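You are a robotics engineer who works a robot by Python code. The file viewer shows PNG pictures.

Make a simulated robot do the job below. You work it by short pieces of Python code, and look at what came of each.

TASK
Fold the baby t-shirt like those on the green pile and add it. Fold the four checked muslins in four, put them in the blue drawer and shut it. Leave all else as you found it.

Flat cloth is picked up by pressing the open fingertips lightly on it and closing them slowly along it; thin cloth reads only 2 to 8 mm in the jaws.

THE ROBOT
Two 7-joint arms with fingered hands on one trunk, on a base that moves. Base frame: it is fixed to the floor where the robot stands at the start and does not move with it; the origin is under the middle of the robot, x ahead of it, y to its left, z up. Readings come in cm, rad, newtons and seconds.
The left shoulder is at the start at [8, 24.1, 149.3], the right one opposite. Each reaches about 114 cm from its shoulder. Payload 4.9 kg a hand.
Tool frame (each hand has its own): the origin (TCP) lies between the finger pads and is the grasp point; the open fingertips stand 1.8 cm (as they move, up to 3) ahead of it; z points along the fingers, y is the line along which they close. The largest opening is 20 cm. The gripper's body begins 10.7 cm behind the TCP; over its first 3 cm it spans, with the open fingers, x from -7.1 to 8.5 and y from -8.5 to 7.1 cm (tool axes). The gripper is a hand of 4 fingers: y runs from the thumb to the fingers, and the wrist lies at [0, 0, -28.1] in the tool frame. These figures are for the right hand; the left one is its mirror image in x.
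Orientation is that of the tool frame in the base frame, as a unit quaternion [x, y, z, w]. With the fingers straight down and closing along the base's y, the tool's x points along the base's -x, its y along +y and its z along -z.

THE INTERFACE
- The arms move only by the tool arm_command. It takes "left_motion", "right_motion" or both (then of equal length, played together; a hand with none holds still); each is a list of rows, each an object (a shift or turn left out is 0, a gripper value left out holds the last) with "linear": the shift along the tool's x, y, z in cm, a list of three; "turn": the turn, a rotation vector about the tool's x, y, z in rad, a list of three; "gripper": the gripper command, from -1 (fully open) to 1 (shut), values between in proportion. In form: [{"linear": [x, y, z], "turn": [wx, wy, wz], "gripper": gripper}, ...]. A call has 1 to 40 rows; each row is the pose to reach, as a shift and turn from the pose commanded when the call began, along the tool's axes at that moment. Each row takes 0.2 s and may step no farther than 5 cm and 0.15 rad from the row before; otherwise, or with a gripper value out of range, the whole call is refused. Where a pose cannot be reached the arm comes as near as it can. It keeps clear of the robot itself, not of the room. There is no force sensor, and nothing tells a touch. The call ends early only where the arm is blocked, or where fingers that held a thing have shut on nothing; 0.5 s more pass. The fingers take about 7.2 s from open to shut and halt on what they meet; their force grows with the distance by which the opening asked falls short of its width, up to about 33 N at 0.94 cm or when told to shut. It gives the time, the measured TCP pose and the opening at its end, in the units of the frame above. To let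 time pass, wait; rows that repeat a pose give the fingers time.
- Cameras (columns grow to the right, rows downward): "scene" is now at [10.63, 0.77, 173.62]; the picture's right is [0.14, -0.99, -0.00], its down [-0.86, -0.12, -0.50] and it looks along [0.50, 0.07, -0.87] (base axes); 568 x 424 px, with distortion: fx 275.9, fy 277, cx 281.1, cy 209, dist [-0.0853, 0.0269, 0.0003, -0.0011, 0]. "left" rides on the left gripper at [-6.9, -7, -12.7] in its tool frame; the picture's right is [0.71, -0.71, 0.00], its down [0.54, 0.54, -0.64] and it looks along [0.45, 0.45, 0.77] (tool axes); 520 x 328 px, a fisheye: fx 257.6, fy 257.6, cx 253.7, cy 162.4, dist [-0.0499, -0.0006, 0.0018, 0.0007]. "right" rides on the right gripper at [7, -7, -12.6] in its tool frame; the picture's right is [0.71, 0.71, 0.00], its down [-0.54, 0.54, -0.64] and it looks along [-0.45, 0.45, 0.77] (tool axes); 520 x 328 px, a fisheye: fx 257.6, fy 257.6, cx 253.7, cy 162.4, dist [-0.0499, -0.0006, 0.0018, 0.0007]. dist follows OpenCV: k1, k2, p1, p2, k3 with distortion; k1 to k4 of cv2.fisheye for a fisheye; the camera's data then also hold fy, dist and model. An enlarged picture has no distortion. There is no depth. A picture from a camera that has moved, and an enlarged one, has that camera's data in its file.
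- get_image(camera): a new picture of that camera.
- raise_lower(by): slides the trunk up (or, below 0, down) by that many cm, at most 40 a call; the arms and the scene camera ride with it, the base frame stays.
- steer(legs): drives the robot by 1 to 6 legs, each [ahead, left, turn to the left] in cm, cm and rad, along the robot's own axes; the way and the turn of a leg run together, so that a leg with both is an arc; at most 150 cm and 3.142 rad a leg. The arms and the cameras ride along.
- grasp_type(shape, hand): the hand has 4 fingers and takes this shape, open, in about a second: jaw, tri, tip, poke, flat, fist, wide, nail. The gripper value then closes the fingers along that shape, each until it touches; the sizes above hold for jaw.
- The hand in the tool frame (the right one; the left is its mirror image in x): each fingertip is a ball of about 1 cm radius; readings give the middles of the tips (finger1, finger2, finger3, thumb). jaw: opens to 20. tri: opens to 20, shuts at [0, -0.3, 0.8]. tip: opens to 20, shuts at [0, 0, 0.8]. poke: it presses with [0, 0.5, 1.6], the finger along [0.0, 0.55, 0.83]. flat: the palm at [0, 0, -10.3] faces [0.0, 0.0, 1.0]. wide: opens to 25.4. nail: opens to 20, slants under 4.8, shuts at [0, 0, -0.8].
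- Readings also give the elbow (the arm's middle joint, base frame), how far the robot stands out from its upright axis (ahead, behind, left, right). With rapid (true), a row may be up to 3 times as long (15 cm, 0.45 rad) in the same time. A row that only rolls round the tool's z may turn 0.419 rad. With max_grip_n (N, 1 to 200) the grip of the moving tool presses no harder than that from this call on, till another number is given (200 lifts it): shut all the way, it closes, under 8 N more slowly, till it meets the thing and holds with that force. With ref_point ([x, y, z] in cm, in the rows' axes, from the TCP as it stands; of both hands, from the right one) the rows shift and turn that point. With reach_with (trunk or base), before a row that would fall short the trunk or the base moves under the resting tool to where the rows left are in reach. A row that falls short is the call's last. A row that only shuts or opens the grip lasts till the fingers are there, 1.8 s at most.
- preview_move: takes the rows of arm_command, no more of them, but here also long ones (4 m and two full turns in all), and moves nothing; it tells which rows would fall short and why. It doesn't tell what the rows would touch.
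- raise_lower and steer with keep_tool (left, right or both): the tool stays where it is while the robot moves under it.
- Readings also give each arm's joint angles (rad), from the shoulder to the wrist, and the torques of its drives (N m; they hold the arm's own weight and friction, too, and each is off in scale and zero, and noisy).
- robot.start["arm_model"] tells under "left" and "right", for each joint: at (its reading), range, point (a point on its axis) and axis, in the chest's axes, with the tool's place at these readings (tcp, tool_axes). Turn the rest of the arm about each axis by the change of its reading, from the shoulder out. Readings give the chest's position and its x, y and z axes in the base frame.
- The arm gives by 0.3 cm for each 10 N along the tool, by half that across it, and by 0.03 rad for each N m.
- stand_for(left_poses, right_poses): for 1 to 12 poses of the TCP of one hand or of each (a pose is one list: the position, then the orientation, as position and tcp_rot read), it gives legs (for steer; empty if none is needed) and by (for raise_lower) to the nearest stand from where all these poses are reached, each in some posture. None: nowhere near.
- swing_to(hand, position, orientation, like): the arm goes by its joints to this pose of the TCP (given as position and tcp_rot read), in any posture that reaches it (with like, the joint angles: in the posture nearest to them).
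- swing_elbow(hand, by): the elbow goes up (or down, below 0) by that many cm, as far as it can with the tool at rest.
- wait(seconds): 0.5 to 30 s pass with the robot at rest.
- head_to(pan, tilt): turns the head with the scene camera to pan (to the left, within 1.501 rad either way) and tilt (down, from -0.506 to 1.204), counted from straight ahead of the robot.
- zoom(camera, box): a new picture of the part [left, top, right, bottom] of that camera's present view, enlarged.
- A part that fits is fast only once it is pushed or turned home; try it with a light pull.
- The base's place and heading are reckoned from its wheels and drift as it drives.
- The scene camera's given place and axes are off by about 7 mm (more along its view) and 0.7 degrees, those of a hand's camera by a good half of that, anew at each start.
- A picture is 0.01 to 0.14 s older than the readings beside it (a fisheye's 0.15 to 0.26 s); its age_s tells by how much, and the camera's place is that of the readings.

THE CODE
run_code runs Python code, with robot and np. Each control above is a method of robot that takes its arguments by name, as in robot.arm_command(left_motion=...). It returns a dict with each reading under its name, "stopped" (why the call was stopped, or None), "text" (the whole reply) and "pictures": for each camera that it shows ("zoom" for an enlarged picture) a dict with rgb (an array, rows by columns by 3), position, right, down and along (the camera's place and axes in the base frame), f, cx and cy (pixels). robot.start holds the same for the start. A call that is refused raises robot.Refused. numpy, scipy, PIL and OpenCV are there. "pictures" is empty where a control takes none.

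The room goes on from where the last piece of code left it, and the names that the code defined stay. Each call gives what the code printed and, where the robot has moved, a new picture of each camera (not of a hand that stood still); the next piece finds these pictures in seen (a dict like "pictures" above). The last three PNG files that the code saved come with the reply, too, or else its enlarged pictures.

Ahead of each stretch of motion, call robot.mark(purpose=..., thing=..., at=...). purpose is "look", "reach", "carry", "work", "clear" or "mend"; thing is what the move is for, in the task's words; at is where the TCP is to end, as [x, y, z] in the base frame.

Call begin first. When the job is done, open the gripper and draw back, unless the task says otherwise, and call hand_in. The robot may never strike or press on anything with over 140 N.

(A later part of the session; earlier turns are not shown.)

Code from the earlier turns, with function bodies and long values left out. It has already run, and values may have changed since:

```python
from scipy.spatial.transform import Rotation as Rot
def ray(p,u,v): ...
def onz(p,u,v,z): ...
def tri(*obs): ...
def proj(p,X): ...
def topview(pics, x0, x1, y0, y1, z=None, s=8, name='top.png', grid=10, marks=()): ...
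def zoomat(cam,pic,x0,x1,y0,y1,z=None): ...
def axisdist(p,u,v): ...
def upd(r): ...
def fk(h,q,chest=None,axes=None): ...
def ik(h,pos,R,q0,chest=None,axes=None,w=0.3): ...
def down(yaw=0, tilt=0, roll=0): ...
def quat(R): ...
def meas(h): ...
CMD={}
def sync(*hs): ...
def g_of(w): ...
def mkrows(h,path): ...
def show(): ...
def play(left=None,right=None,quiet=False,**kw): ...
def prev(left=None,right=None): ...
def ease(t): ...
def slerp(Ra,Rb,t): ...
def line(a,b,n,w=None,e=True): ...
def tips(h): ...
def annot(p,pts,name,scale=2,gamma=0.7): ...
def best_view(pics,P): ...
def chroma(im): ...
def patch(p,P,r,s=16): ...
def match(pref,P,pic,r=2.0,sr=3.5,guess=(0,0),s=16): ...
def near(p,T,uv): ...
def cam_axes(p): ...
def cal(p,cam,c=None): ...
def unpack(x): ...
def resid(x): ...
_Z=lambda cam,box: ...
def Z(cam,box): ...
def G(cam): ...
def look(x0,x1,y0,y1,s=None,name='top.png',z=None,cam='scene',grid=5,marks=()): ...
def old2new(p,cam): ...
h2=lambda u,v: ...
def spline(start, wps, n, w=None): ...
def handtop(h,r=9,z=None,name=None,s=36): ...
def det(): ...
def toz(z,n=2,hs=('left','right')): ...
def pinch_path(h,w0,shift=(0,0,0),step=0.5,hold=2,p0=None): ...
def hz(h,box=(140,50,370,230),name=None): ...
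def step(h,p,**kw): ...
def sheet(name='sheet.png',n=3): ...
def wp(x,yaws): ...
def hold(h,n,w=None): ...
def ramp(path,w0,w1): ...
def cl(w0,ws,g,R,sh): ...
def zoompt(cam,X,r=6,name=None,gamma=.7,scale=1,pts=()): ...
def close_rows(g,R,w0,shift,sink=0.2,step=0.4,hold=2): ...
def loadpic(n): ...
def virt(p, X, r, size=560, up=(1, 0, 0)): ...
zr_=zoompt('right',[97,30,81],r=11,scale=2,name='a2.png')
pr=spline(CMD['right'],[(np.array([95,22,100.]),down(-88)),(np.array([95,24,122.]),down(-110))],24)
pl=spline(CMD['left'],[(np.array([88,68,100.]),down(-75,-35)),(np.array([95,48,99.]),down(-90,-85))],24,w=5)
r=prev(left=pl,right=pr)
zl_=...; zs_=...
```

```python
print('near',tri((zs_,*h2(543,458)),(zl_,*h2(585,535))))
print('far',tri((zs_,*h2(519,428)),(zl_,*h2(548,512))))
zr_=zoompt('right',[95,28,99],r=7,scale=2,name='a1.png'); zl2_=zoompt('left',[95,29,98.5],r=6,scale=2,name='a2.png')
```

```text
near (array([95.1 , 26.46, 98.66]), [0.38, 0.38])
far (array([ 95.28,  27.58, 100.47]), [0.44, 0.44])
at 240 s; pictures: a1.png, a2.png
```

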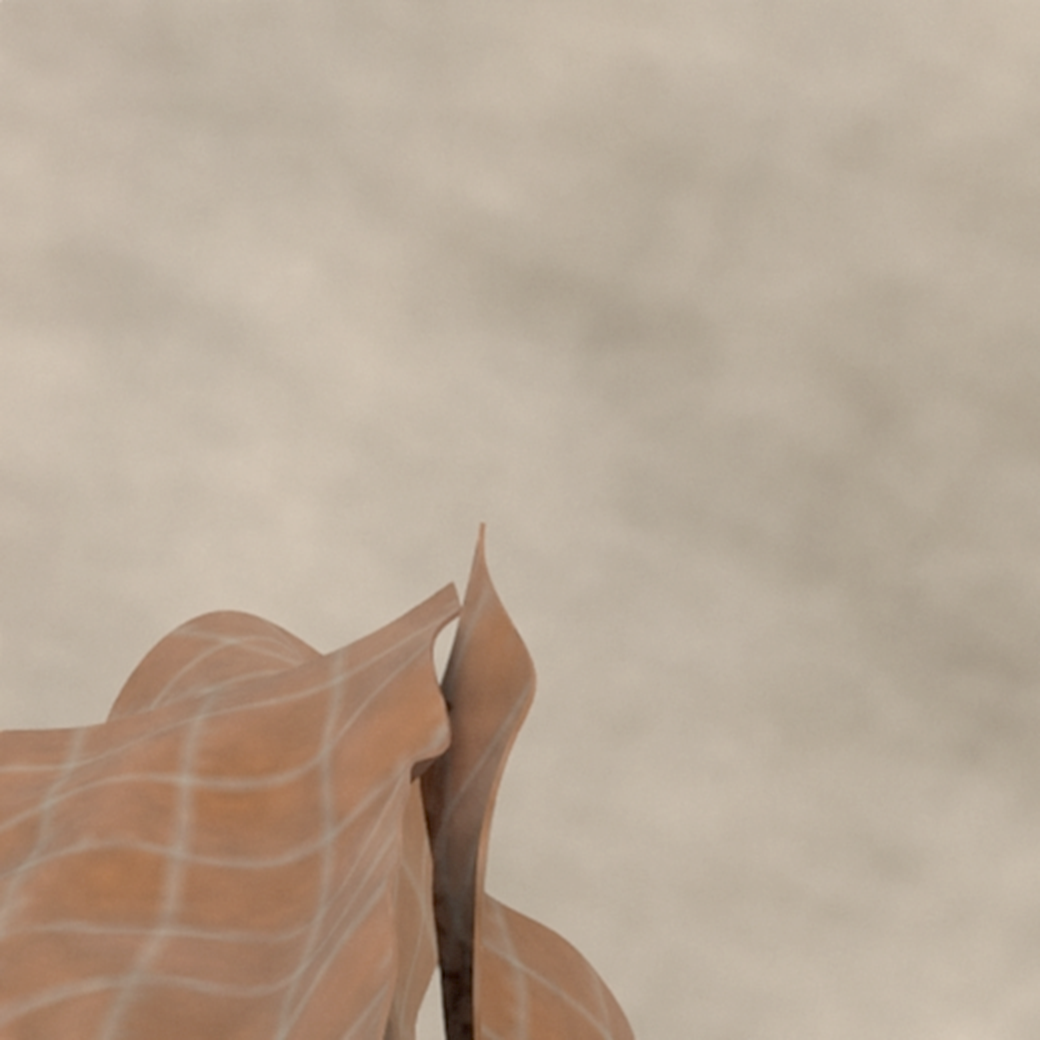

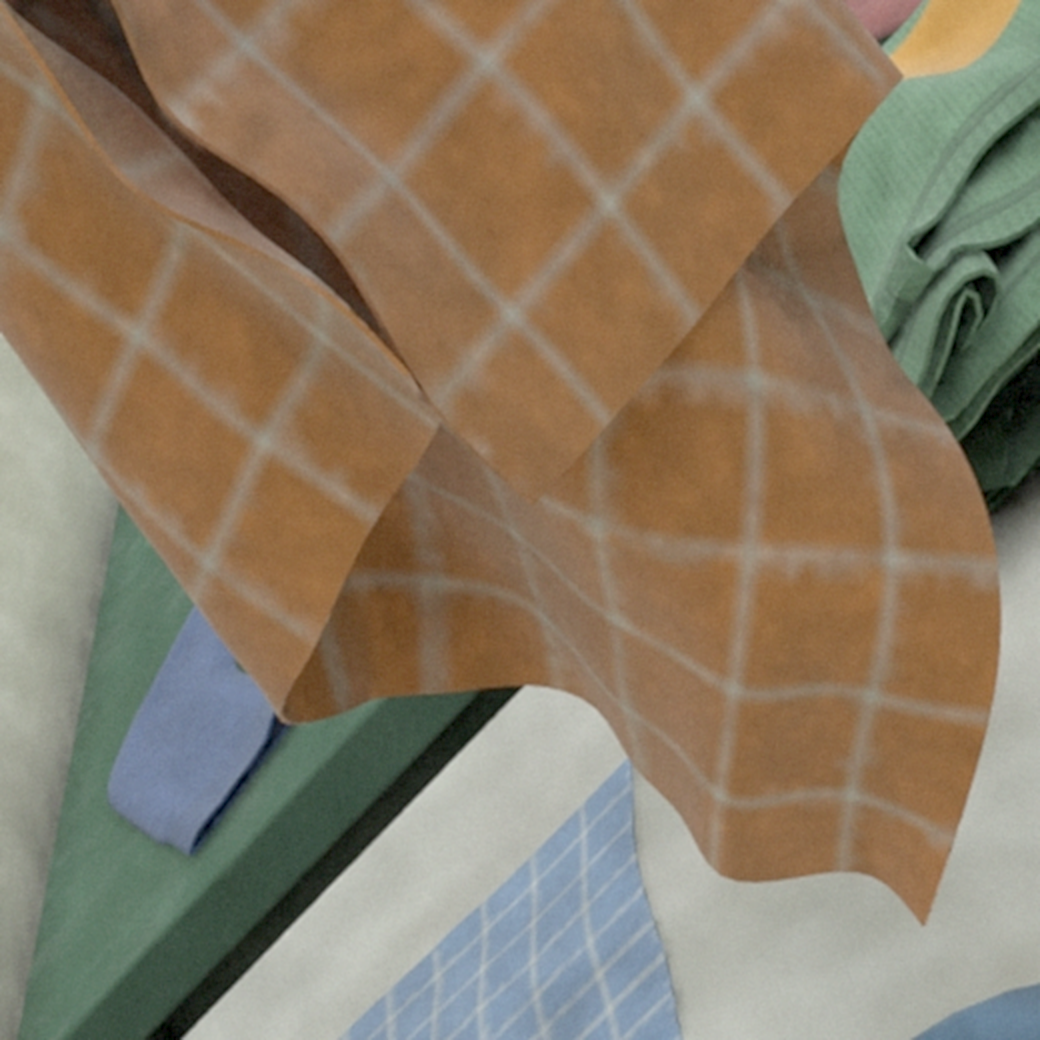

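```python
zs2=zoompt('scene',[95,26,99],r=8,scale=2,name='a1.png')
print('near',tri((zr_,*h2(455,582)),(zl2_,*h2(540,492))))
print('far',tri((zr_,*h2(483,523)),(zl2_,*h2(441,424))))
zl3_=zoompt('left',[95,27,99],r=5,scale=2,name='a2.png'); zr3_=zoompt('right',[95,26,99],r=5,scale=2,name='a3.png')
```

```text
near (array([94.73, 26.79, 98.51]), [0.02, 0.02])
far (array([ 94.67,  27.88, 100.21]), [0.1, 0.1])
at 240 s; pictures: a1.png, a2.png, a3.png
```

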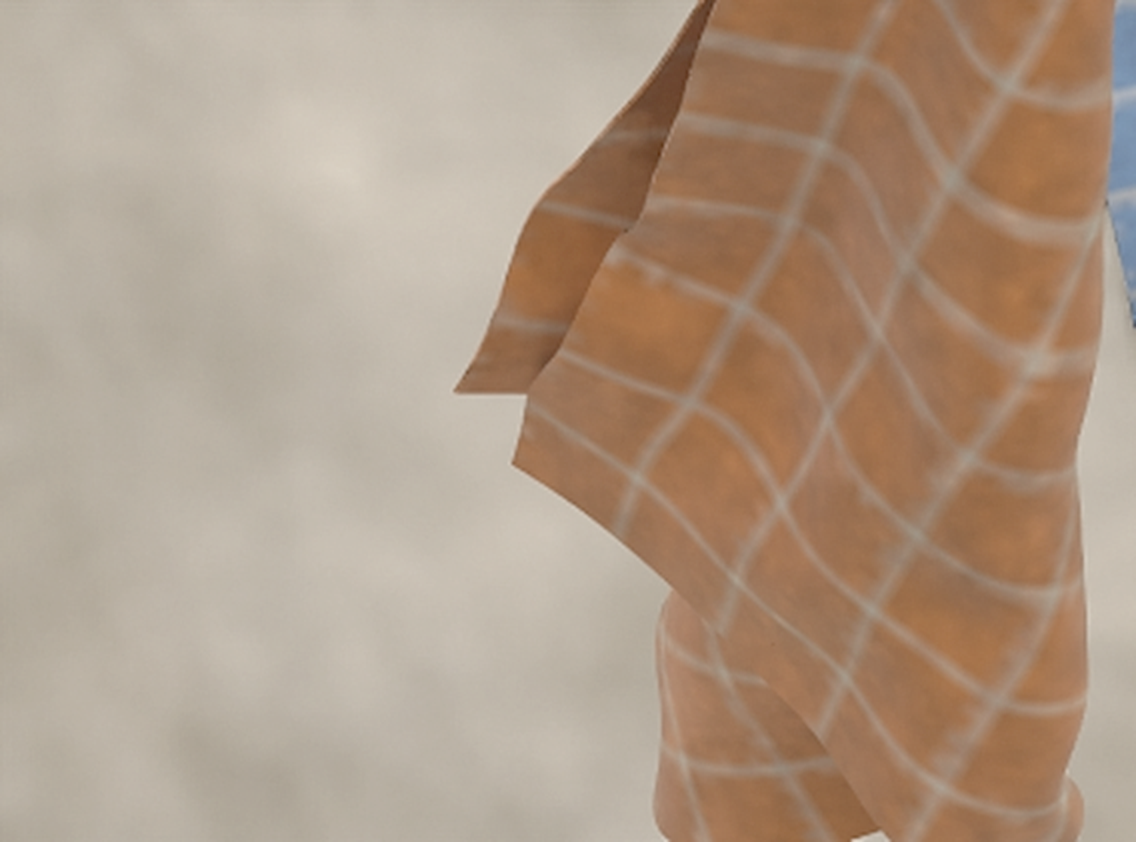

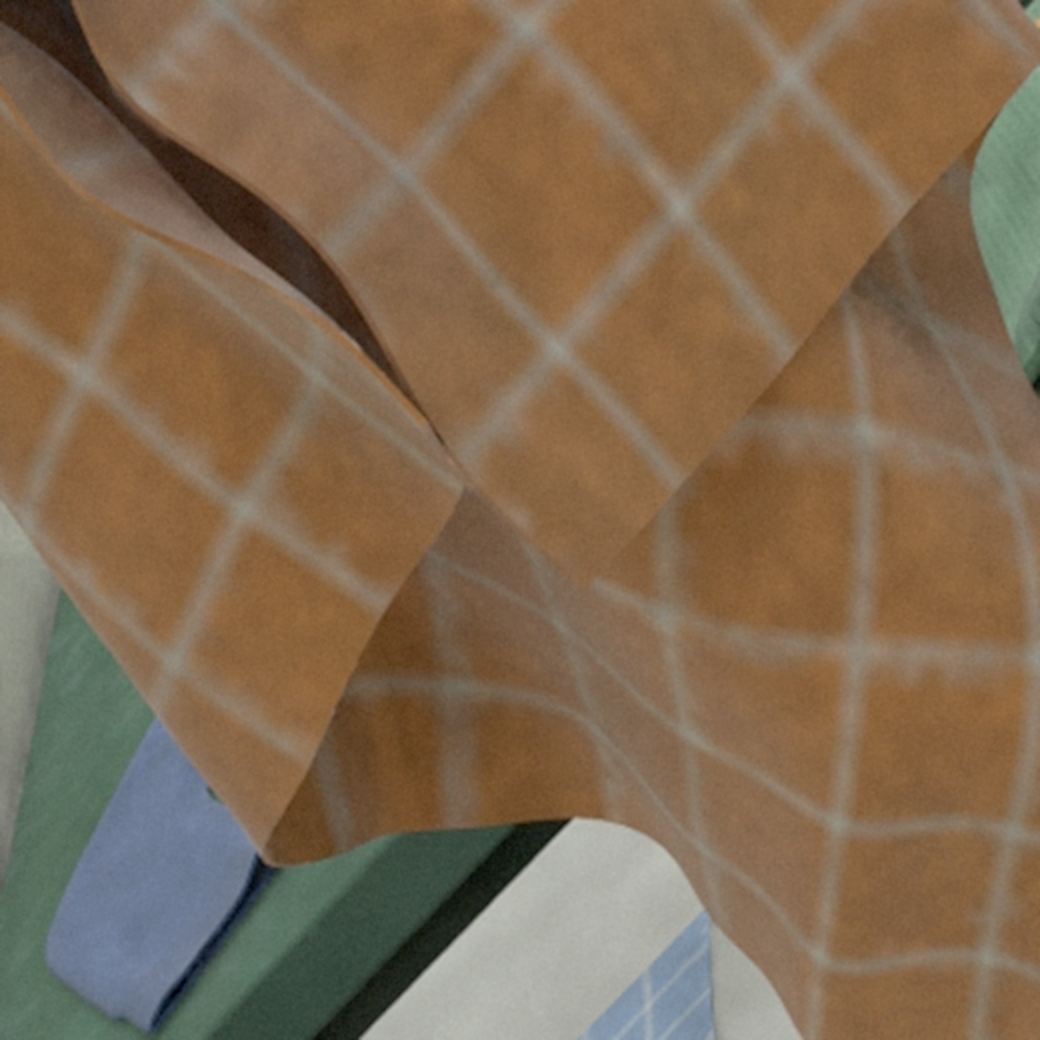

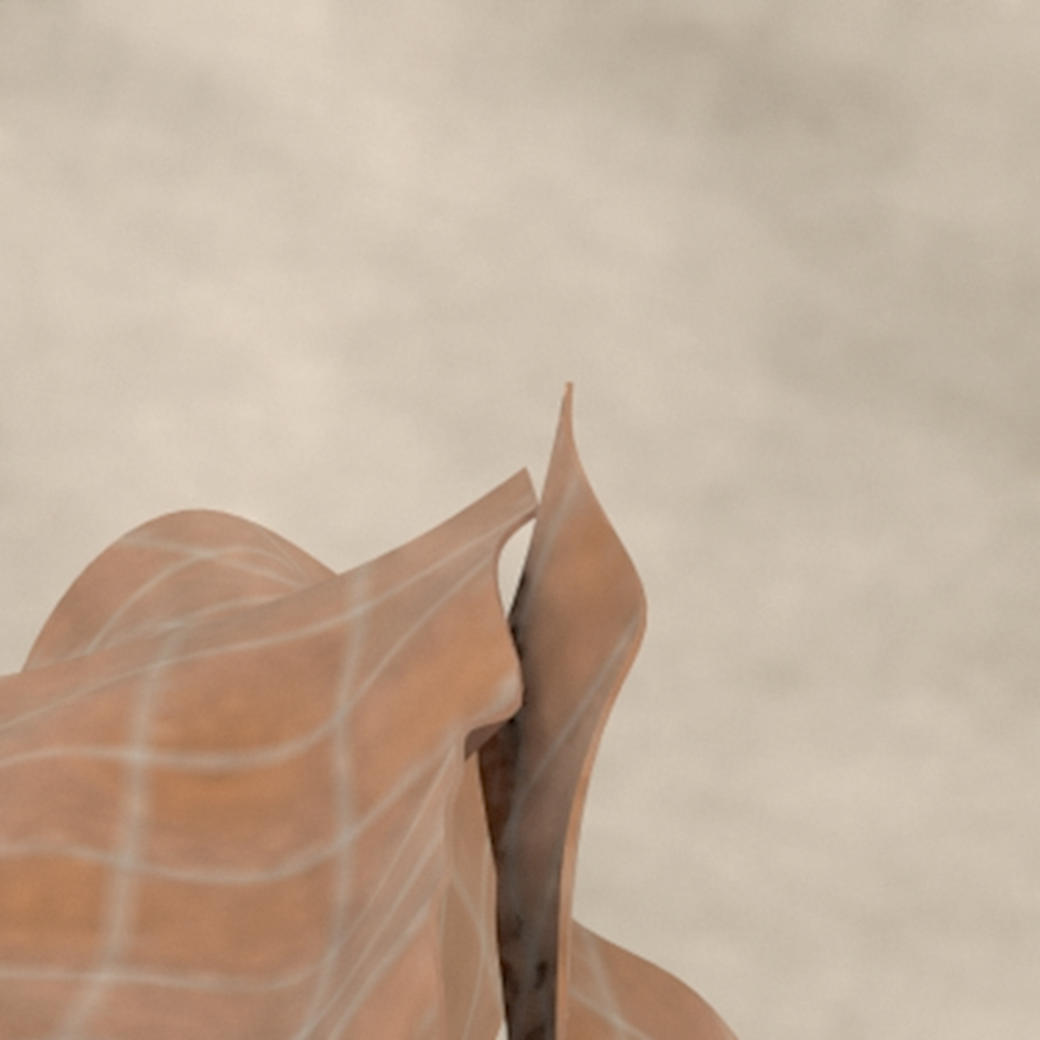

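```python
for n,a,b in [('near corner',(513,462),(590,585)),('near cross',(637,480),(557,347)),('near bottom1',(620,533),(682,480)),('near bottom2',(720,628),(793,358)),('near side1',(527,400),(462,462)),('far corner',(456,391),(465,485))]:
    print(n,tri((zs2,*h2(*a)),(zl3_,*h2(*b))))
# far flap's lower edge: where the left camera's rays meet the right camera's silhouette
for b in [(385,608),(305,757)]:
    o,d=ray(zl3_,*h2(*b)); print(b,[ (o+d*(y-o[1])/d[1]).round(1) for y in(26.5,25.5,24.5,23.5)])
```

```text
near corner (array([94.84, 26.83, 98.49]), [0.05, 0.05])
near cross (array([93.73, 25.26, 99.9 ]), [0.0, 0.0])
near bottom1 (array([93.78, 25.26, 98.13]), [0.07, 0.07])
near bottom2 (array([92.34, 23.85, 97.78]), [0.05, 0.05])
near side1 (array([ 94.9 ,  26.83, 100.2 ]), [0.04, 0.04])
far corner (array([ 94.88,  27.89, 100.31]), [0.13, 0.13])
(385, 608) [array([96.5, 26.5, 99.7]), array([96.8, 25.5, 99.5]), array([97. , 24.5, 99.3]), array([97.3, 23.5, 99. ])]
(305, 757) [array([98.2, 26.5, 99.3]), array([98.5, 25.5, 99.1]), array([98.8, 24.5, 98.8]), array([99.1, 23.5, 98.6])]
at 240 s; pictures: none, as the robot has not moved
```

```python
RL=down(-112,-90); P=np.array([94.1,25.8,98.95]); gL=P-0.7*RL[:,2]
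robot.mark(purpose='reach',thing='orange muslin',at=gL.tolist())
p=ramp(spline(CMD['left'],[(gL-8*RL[:,2]+[0,0,-0.5],RL),(gL-2*RL[:,2]+[0,0,-0.5],RL),(gL,RL)],16),5,2.8)
r=prev(left=p); ims=[]
if 'every row' in r['text']:
    step('left',p,max_grip_n=12); zs2=zoompt('scene',[95,26,99],r=8,scale=2,name='a1.png'); zl3_=zoompt('left',P,r=4,scale=2,name='a2.png')
```

```text
every row is in reach
left fingertips at the last pose, as now bent (base frame): [[94.8, 27.5, 113.3], [97.3, 24.3, 98.9], [94.9, 27.6, 84.3], [90.8, 27.0, 98.9]]
z 98.93 w 2.74 [-0.04  2.39  0.81] [-0.03 -2.35  0.83] [-14.36  -0.05  -1.09]
at 244 s; pictures: scene, left, a1.png, a2.png
```

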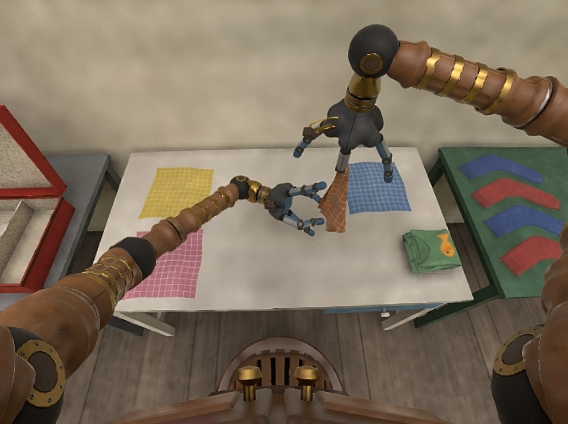

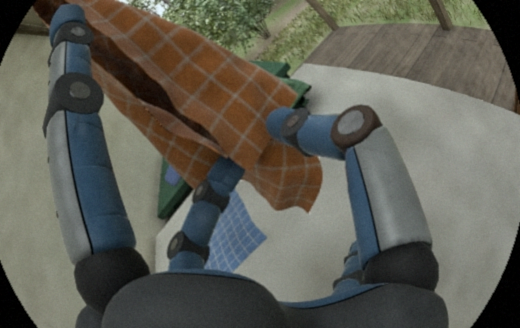

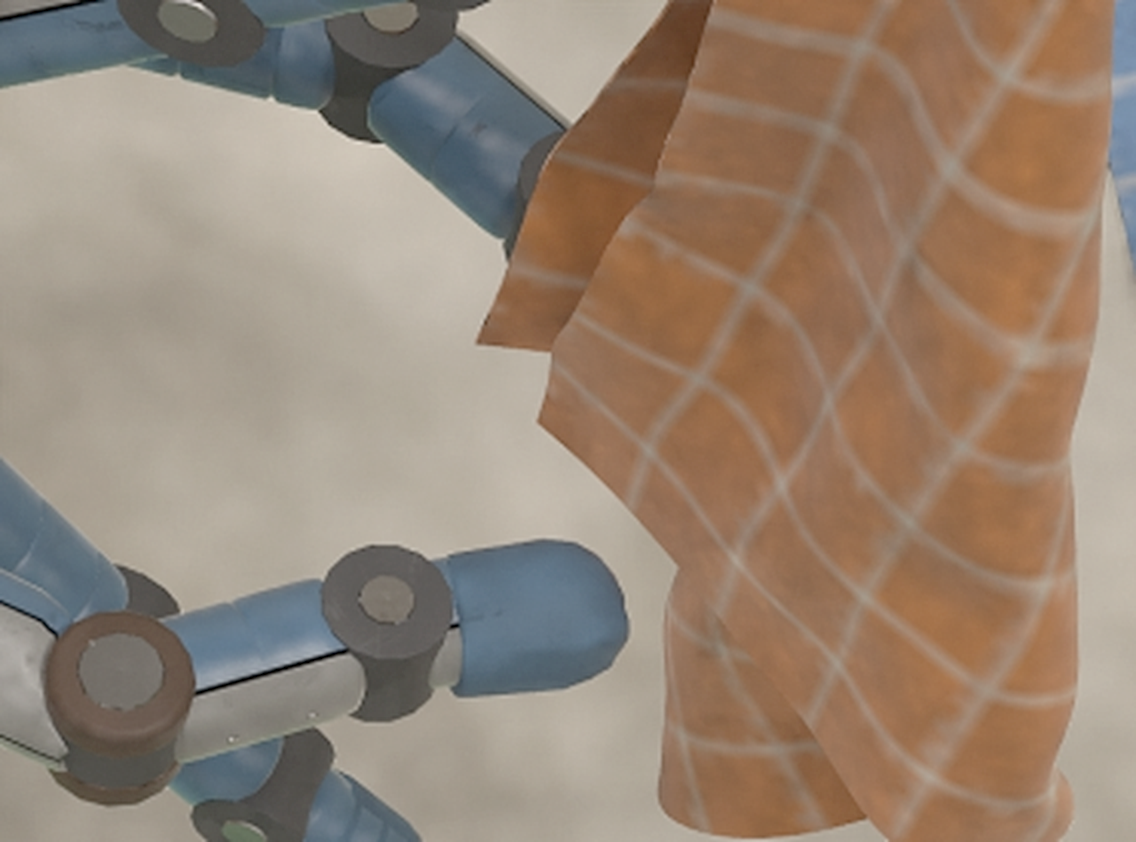

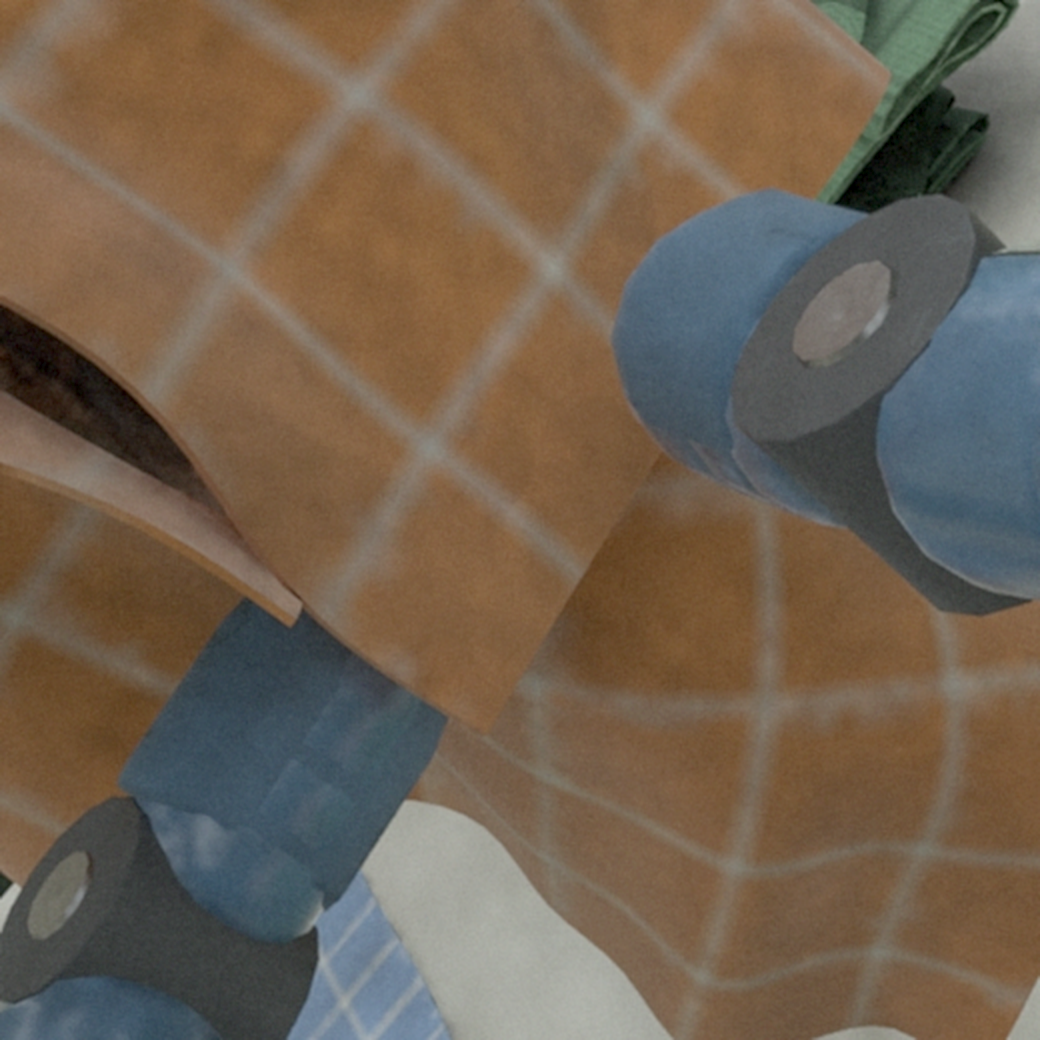

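```python
ims=[]
g=gL+np.array([0.35,-0.25,-0.05])
step('left',[(g,RL,w) for w in(2.3,1.8,1.4,0,0)])
robot.mark(purpose='work',thing='orange muslin',at=[93,34,100])
step('left',line(CMD['left'],(np.array([93.5,34,100.5]),down(-105,-80)),8))
sheet(n=2); zoompt('scene',[95,28,102],r=16,scale=2,name='a1.png');
```

```text
z 98.86 w 0.74 [0.02 0.81 0.49] [-0.04 -0.9   0.57] [-12.78  -0.06   0.08]
z 100.45 w 0.74 [0.02 0.81 0.49] [-0.04 -0.9   0.57] [-12.56   0.04   0.19]
at 250 s; pictures: scene, left, sheet.png, a1.png
```

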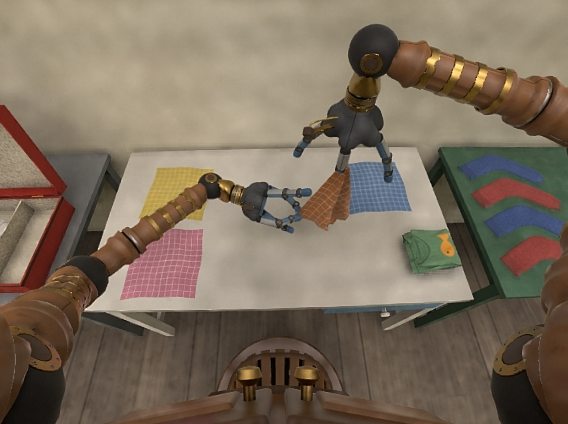

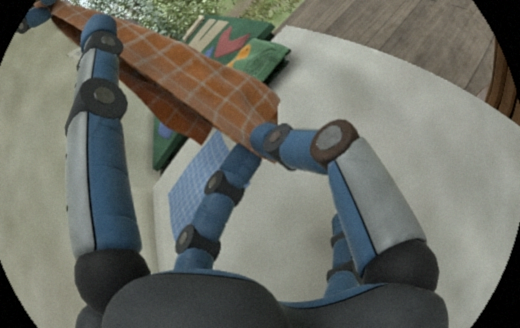

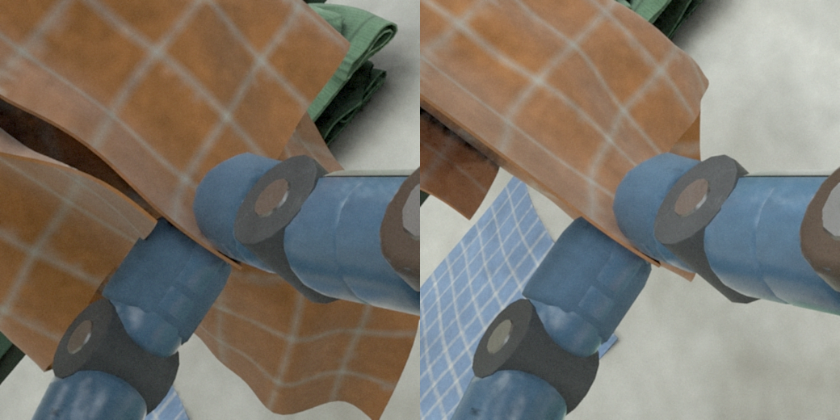

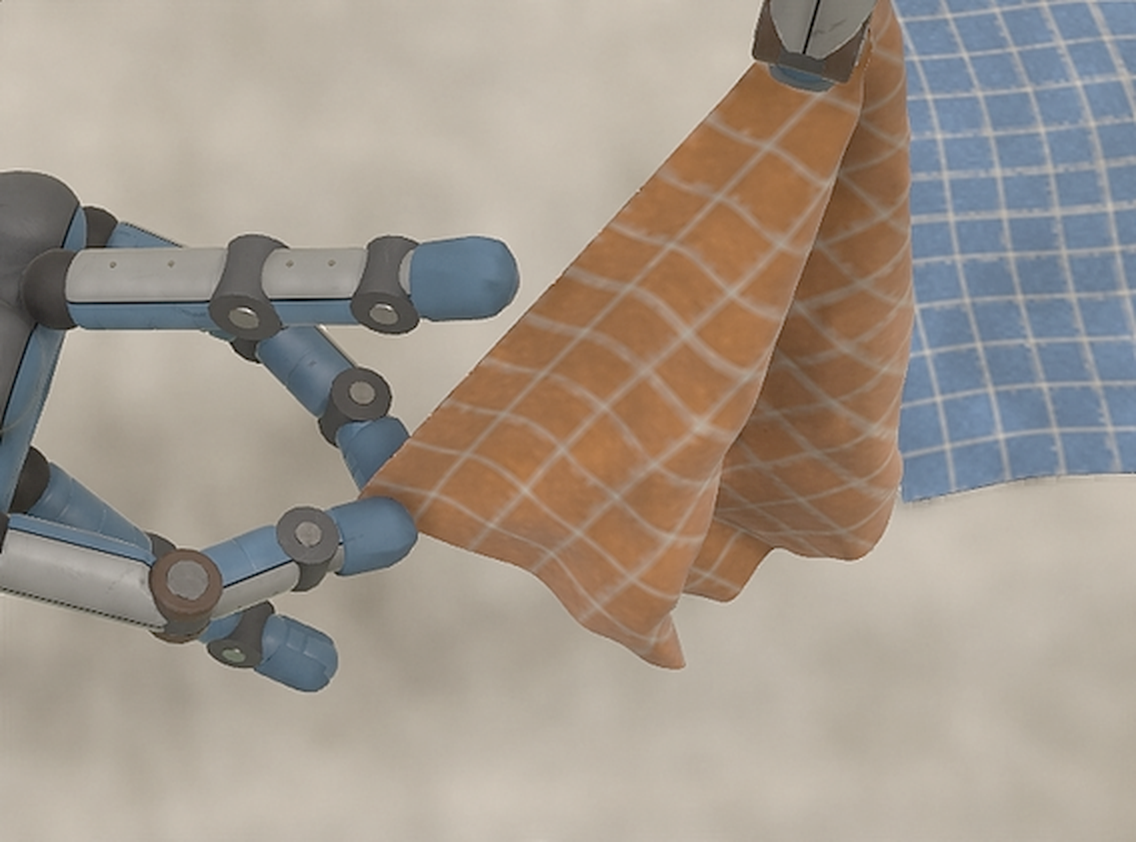

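```python
def tipP(h,pose=None):
    p,R=CMD[h] if pose is None else pose; return p+0.6*R[:,2]
a0,b0=tipP('left'),tipP('right'); L0=np.linalg.norm(a0-b0); print(L0)
m0=(a0+b0)/2; d0=(a0-b0)/L0; m1=np.array([95,29.5,109.5]); d1=np.array([0,1,0.])
RLe=down(-103); RRe=down(-103); n=20; pl=[];pr=[]
ax=np.cross(d0,d1); ang=np.arcsin(np.linalg.norm(ax)); ax/=np.linalg.norm(ax)
for i in range(1,n+1):
    t=0.35*i/n+0.65*ease(i/n); m=m0*(1-t)+m1*t; d=Rot.from_rotvec(ax*ang*t).apply(d0); Lh=(L0*(1-t)+22.4*t)/2-0.3*np.sin(np.pi*t)
    Ra=slerp(CMD['left'][1],RLe,t); Rb=slerp(CMD['right'][1],RRe,t)
    pl.append((m+d*Lh-0.6*Ra[:,2],Ra,None)); pr.append((m-d*Lh-0.6*Rb[:,2],Rb,None))
robot.mark(purpose='work',thing='orange muslin',at=pl[-1][0].tolist())
r=prev(left=pl,right=pr)
if 'every row' in r['text']:
    play(left=pl,right=pr); zs_=zoompt('scene',[95,29,98],r=20,scale=2,name='a1.png')
```

```text
23.08286979535163
every row is in reach
left fingertips at the last pose, as now bent (base frame): [[92.2, 28.3, 109.8], [95.8, 40.4, 109.6], [97.6, 51.9, 109.5], [94.1, 40.8, 109.5]]
right fingertips at the last pose, as now bent (base frame): [[97.6, 29.5, 109.4], [95.6, 18.1, 109.3], [92.3, 6.9, 109.4], [93.9, 18.5, 109.3]]
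left pos [ 94.99  40.56 110.09] err [-0.01 -0.14 -0.01] w 0.7 q [ 0.45  1.64 -1.87  1.96  1.51 -1.27  1.28] elb [88.0, 79.5, 151.0]
right pos [ 94.99  18.16 109.99] err [-0.01 -0.14 -0.11] w 0.33 q [ 0.97  1.34 -1.69  2.11  1.31 -1.58  1.38] elb [73.8, -17.9, 138.6]
at 255 s; pictures: scene, right, left, a1.png
```

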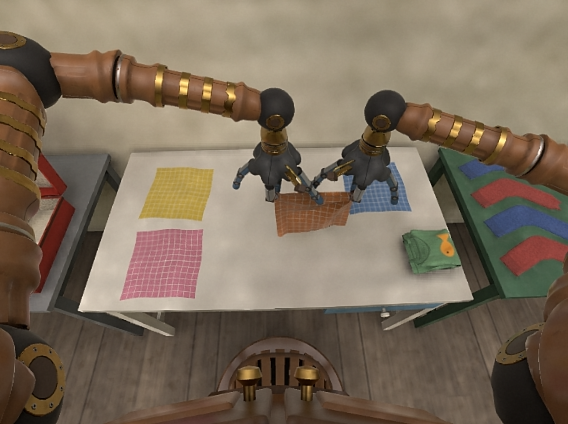

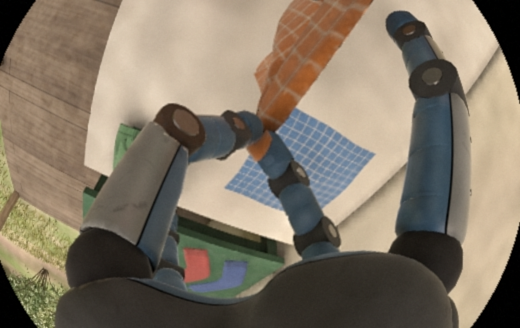

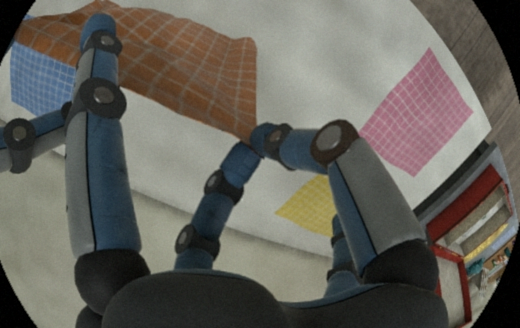

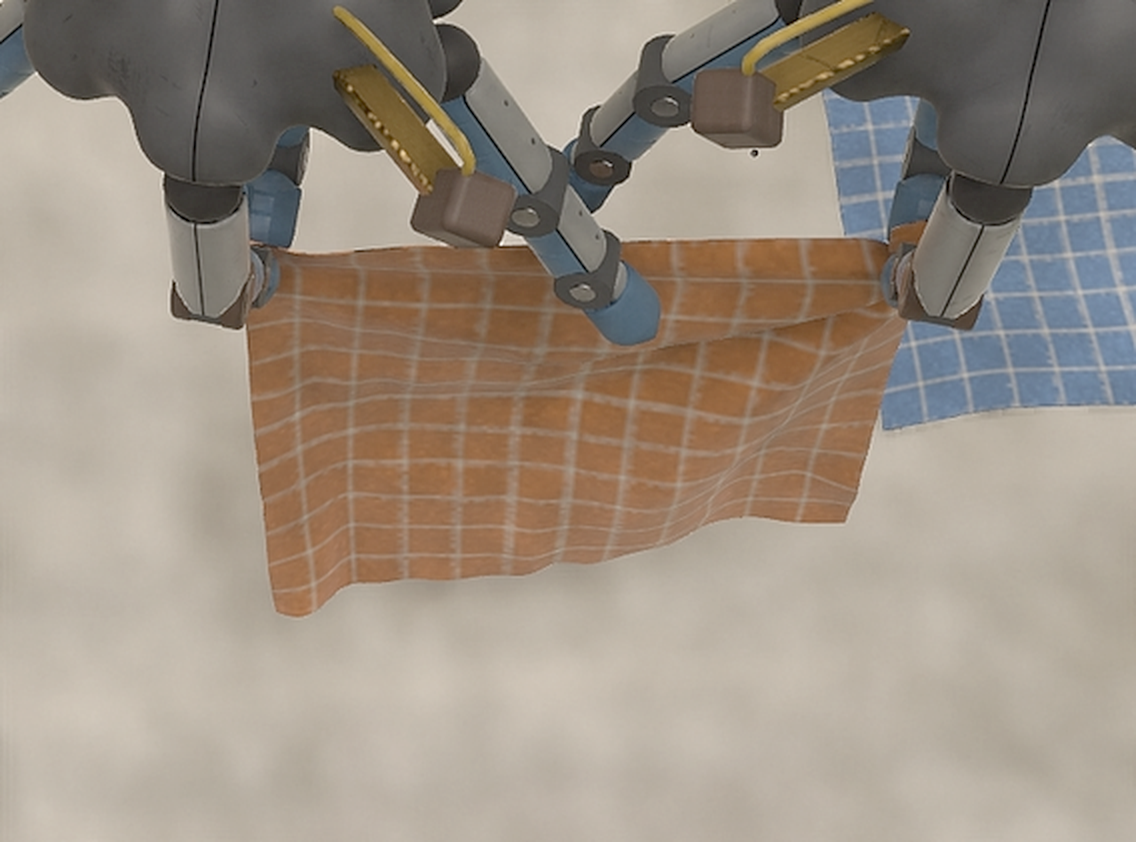

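```python
def both(wps,n,yl,yr,yaw=(-103,-103),w=None):
    # wps: (x,z,roll)
    pl=spline(CMD['left'],[(np.array([x,yl,z]),down(yaw[0],0,ro)) for x,z,ro in wps],n,w)
    pr=spline(CMD['right'],[(np.array([x,yr,z]),down(yaw[1],0,ro)) for x,z,ro in wps],n,w)
    return pl,pr
robot.mark(purpose='work',thing='orange muslin',at=[101,41.7,89.5])
pl,pr=both([(84,110,0),(78.5,108.5,0),(80,104.5,0),(89,96.5,0),(101,89.5,0)],32,41.7,19.3)
r=prev(left=pl,right=pr)
if 'every row' in r['text']:
    play(left=pl,right=pr); look(70,106,8,52,z=80.15,grid=2)
```

```text
every row is in reach
left fingertips at the last pose, as now bent (base frame): [[98.2, 29.4, 89.3], [101.7, 41.4, 89.0], [103.6, 53.0, 88.9], [100.1, 41.9, 88.9]]
right fingertips at the last pose, as now bent (base frame): [[103.6, 30.6, 88.8], [101.6, 19.1, 88.8], [98.4, 8.0, 88.8], [99.9, 19.5, 88.7]]
left pos [100.94  41.68  89.51] err [-0.06 -0.02  0.01] w 0.7 q [ 0.35  1.38 -2.09  1.57  1.35 -1.06  1.1 ] elb [88.1, 75.2, 138.9]
right pos [100.94  19.24  89.42] err [-0.06 -0.06 -0.08] w 0.33 q [ 0.85  1.13 -1.89  1.7   1.08 -1.33  1.21] elb [75.2, -11.9, 129.1]
scale 25
at 262 s; pictures: scene, right, left, top.png
```

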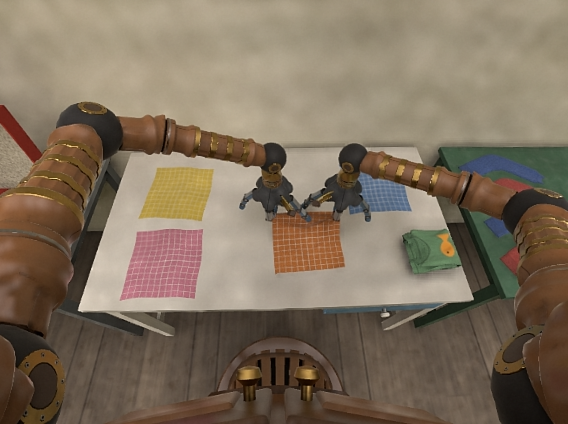

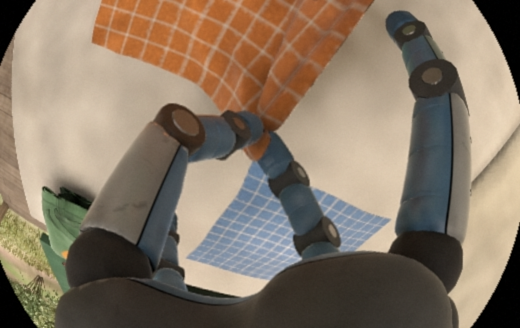

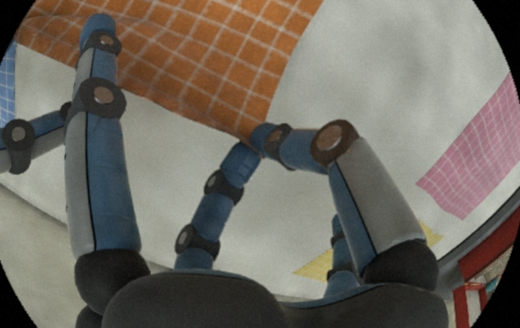

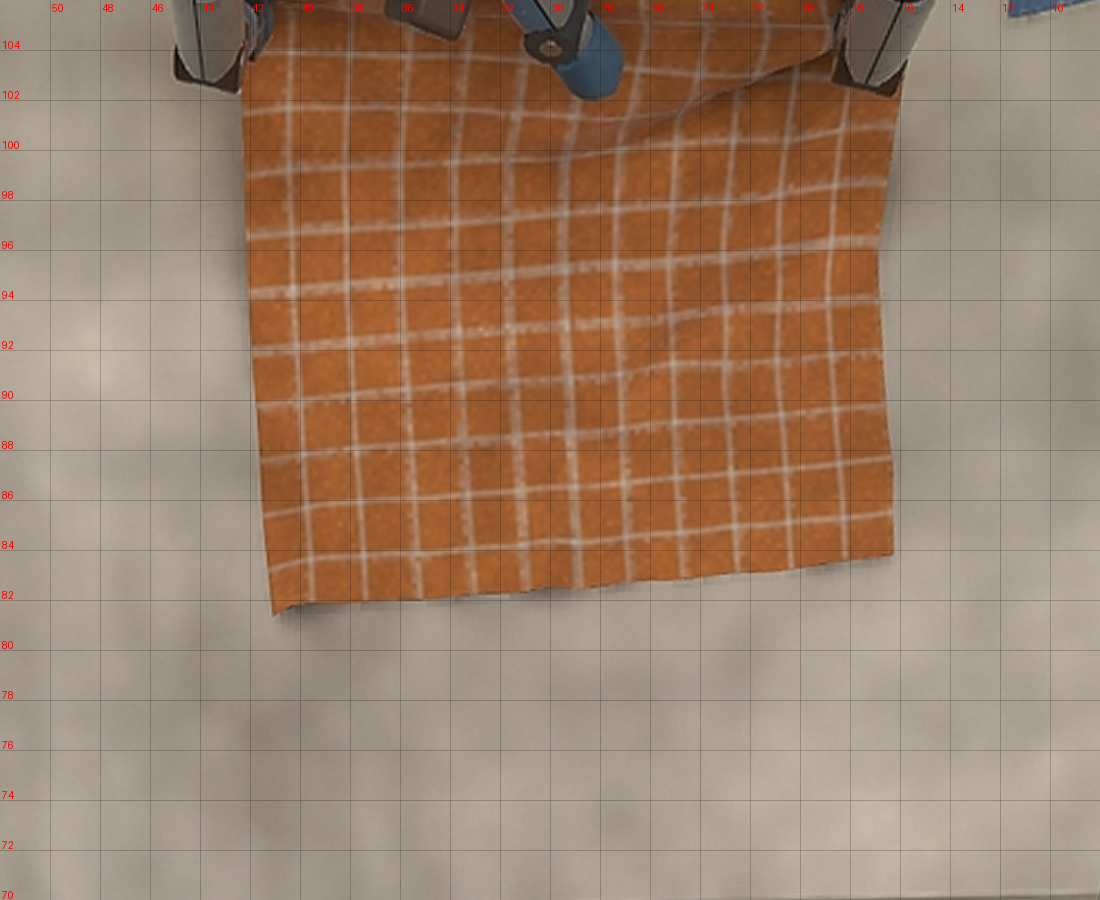

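```python
robot.mark(purpose='work',thing='orange muslin',at=[83.3,40.7,83.3])
pl=spline(CMD['left'],[(np.array([93,41.4,90.]),down(-101,0,-10)),(np.array([86.5,40.9,86.8]),down(-99,0,-23)),(np.array([83.3,40.7,83.4]),down(-98,0,-30))],16)
pr=spline(CMD['right'],[(np.array([95,19,89.2]),down(-101,0,-10)),(np.array([90,18.8,86.3]),down(-99,0,-23)),(np.array([87.4,18.6,83.4]),down(-98,0,-30))],16)
r=prev(left=pl,right=pr)
if 'every row' in r['text']:
    play(left=pl,right=pr); hz('left',box=(100,0,400,230)); hz('right',box=(120,0,420,230))
```

```text
every row is in reach
left fingertips at the last pose, as now bent (base frame): [[81.7, 28.2, 83.2], [84.1, 40.4, 83.3], [85.2, 52.1, 82.9], [82.8, 40.7, 82.4]]
right fingertips at the last pose, as now bent (base frame): [[89.3, 30.0, 82.8], [88.3, 18.4, 83.1], [86.1, 7.0, 82.8], [86.8, 18.7, 82.2]]
left pos [83.26 40.67 83.4 ] err [-0.04 -0.03  0.  ] w 0.7 q [ 0.4   1.13 -2.41  2.05  0.22 -1.37  2.05] elb [83.1, 76.5, 127.4]
right pos [87.34 18.63 83.3 ] err [-0.06  0.03 -0.1 ] w 0.33 q [ 1.15  1.02 -2.44  2.1   0.06 -1.29  1.67] elb [63.2, -16.6, 123.09]
at 266 s; pictures: scene, right, left, left.png, right.png
```

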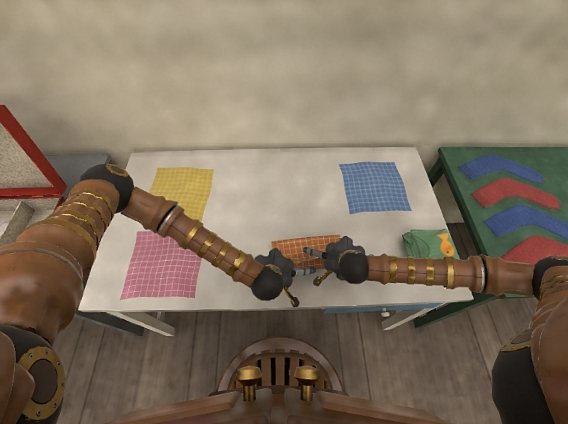

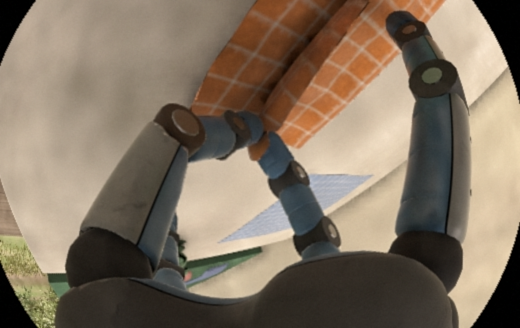

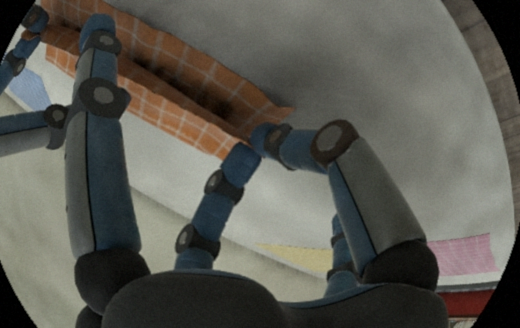

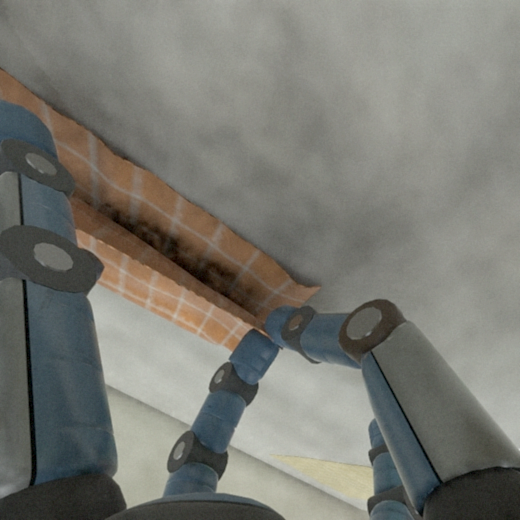

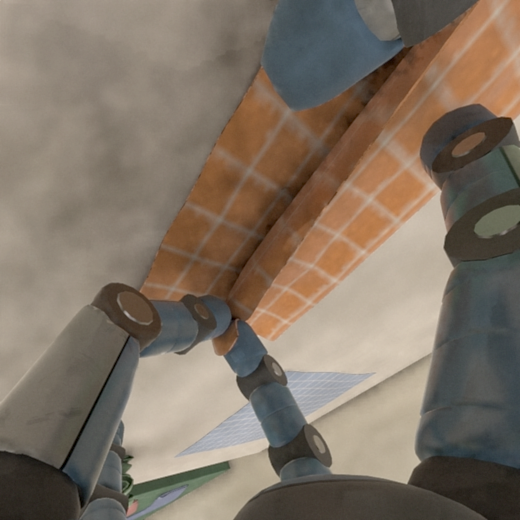

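```python
robot.mark(purpose='clear',thing='orange muslin',at=[80,60,95])
def rel(h,dx,dz=(0,0,0,0.2,0.6),ws=(1.8,2.4,3.0,3.5,4.0)):
    p0,R0=CMD[h]; return [(p0+[a,0,b],R0,w) for a,b,w in zip(dx,dz,ws)]
pl=rel('left',(0,-0.5,-1.2,-2.2,-3.3)); pr=rel('right',(0,-0.7,-1.8,-3.2,-4.8))
pl+=spline(pl[-1],[(np.array([79,44,89.]),down(-96,0,-20)),(np.array([82,66,96.]),down(-90))],16,w=4.5)
pr+=spline(pr[-1],[(np.array([81,17,89.]),down(-92,0,-20)),(np.array([85,10,95.]),down(-40))],16,w=4.5)
play(left=pl,right=pr); look(72,104,8,52,z=80.3,grid=2);
```

```text
left pos [81.97 65.93 95.98] err [-0.03 -0.07 -0.02] w 4.59 q [ 0.95  1.63 -2.33  2.28  1.05 -0.97  1.48] elb [74.5, 98.4, 149.1]
right pos [85.   10.03 94.97] err [ 0.    0.03 -0.03] w 4.44 q [ 1.    1.62 -2.32  2.19  1.11 -0.95  0.44] elb [72.6, -20.6, 148.7]
scale 25
at 272 s; pictures: scene, right, left, top.png
```

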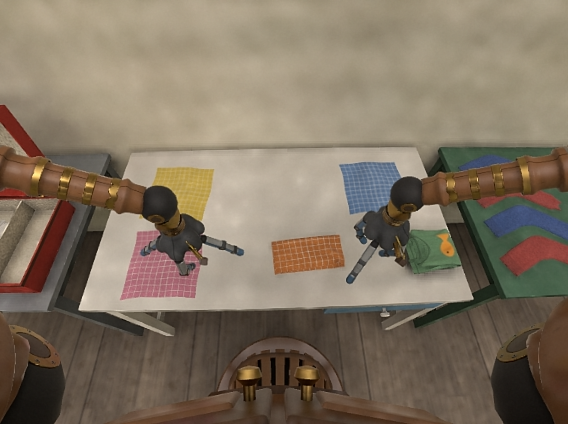

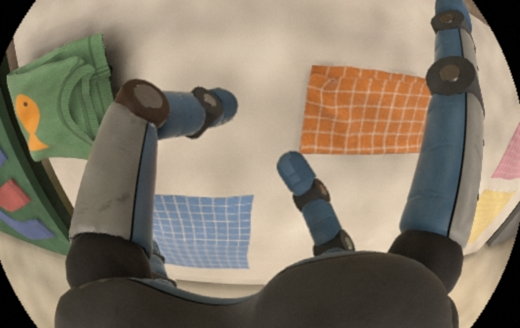

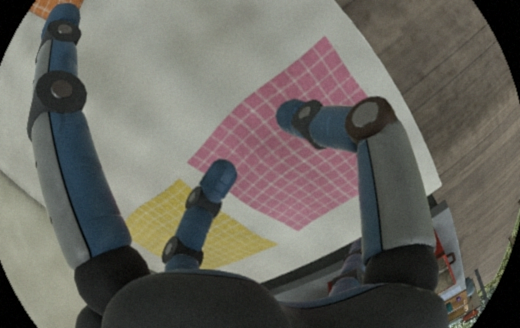

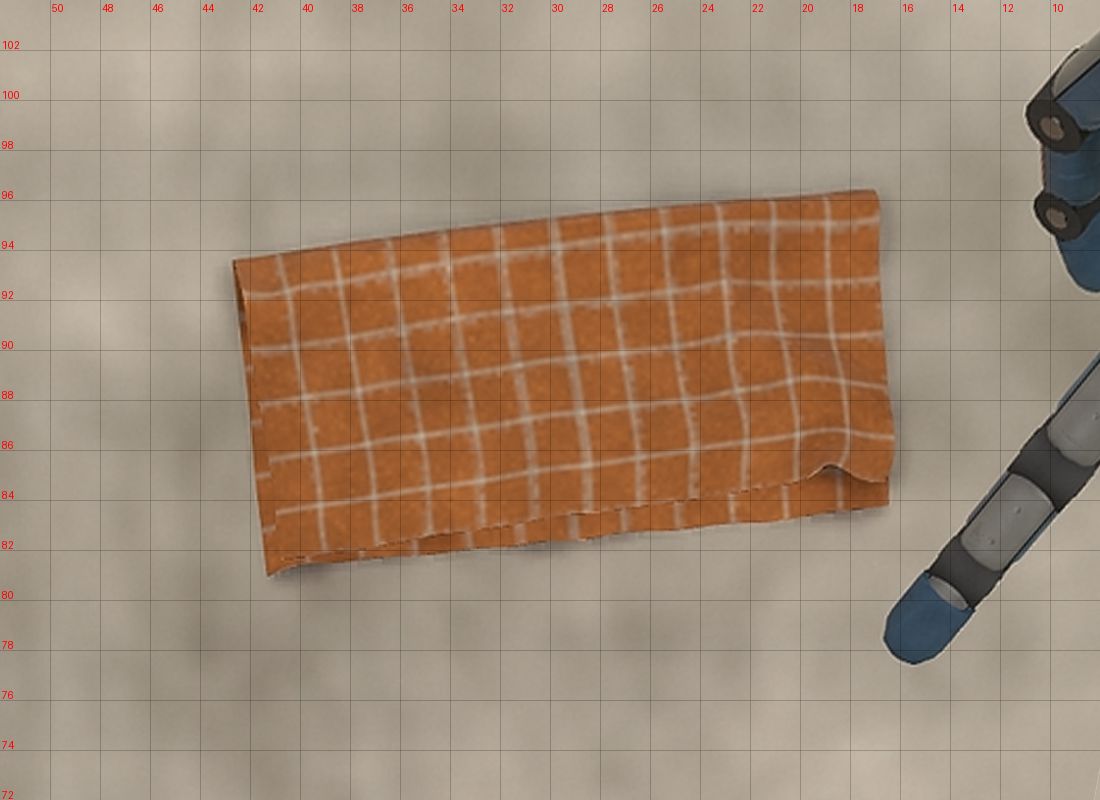

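```python
def reach_pinch(h,g,R,w0,via=(),n=14,shift=(0,0,0),sink=0.2,wstart=None):
    p=spline(CMD[h],list(via)+[(g+[0,0,1.2],R)],n,w=w0); p+=line(p[-1],(g,R),3,w=w0)
    return p+close_rows(g,R,w0,shift,sink)
g=np.array([88.4,29.2,81.72]); RR=down(5.5)
robot.mark(purpose='reach',thing='orange muslin',at=g.tolist())
ims=[]; step('right',reach_pinch('right',g,RR,4.6,via=[(g+[-0.5,-3,6],RR)]),max_grip_n=10); sheet(n=1)
zoompt('scene',[88,29,82],r=16,scale=2,name='a1.png');
```

```text
z 81.55 w 1.96 [0.01 0.82 0.23] [ 0.   -1.15  0.29] [12.39 -0.11  0.35]
at 279 s; pictures: scene, right, sheet.png, a1.png
```

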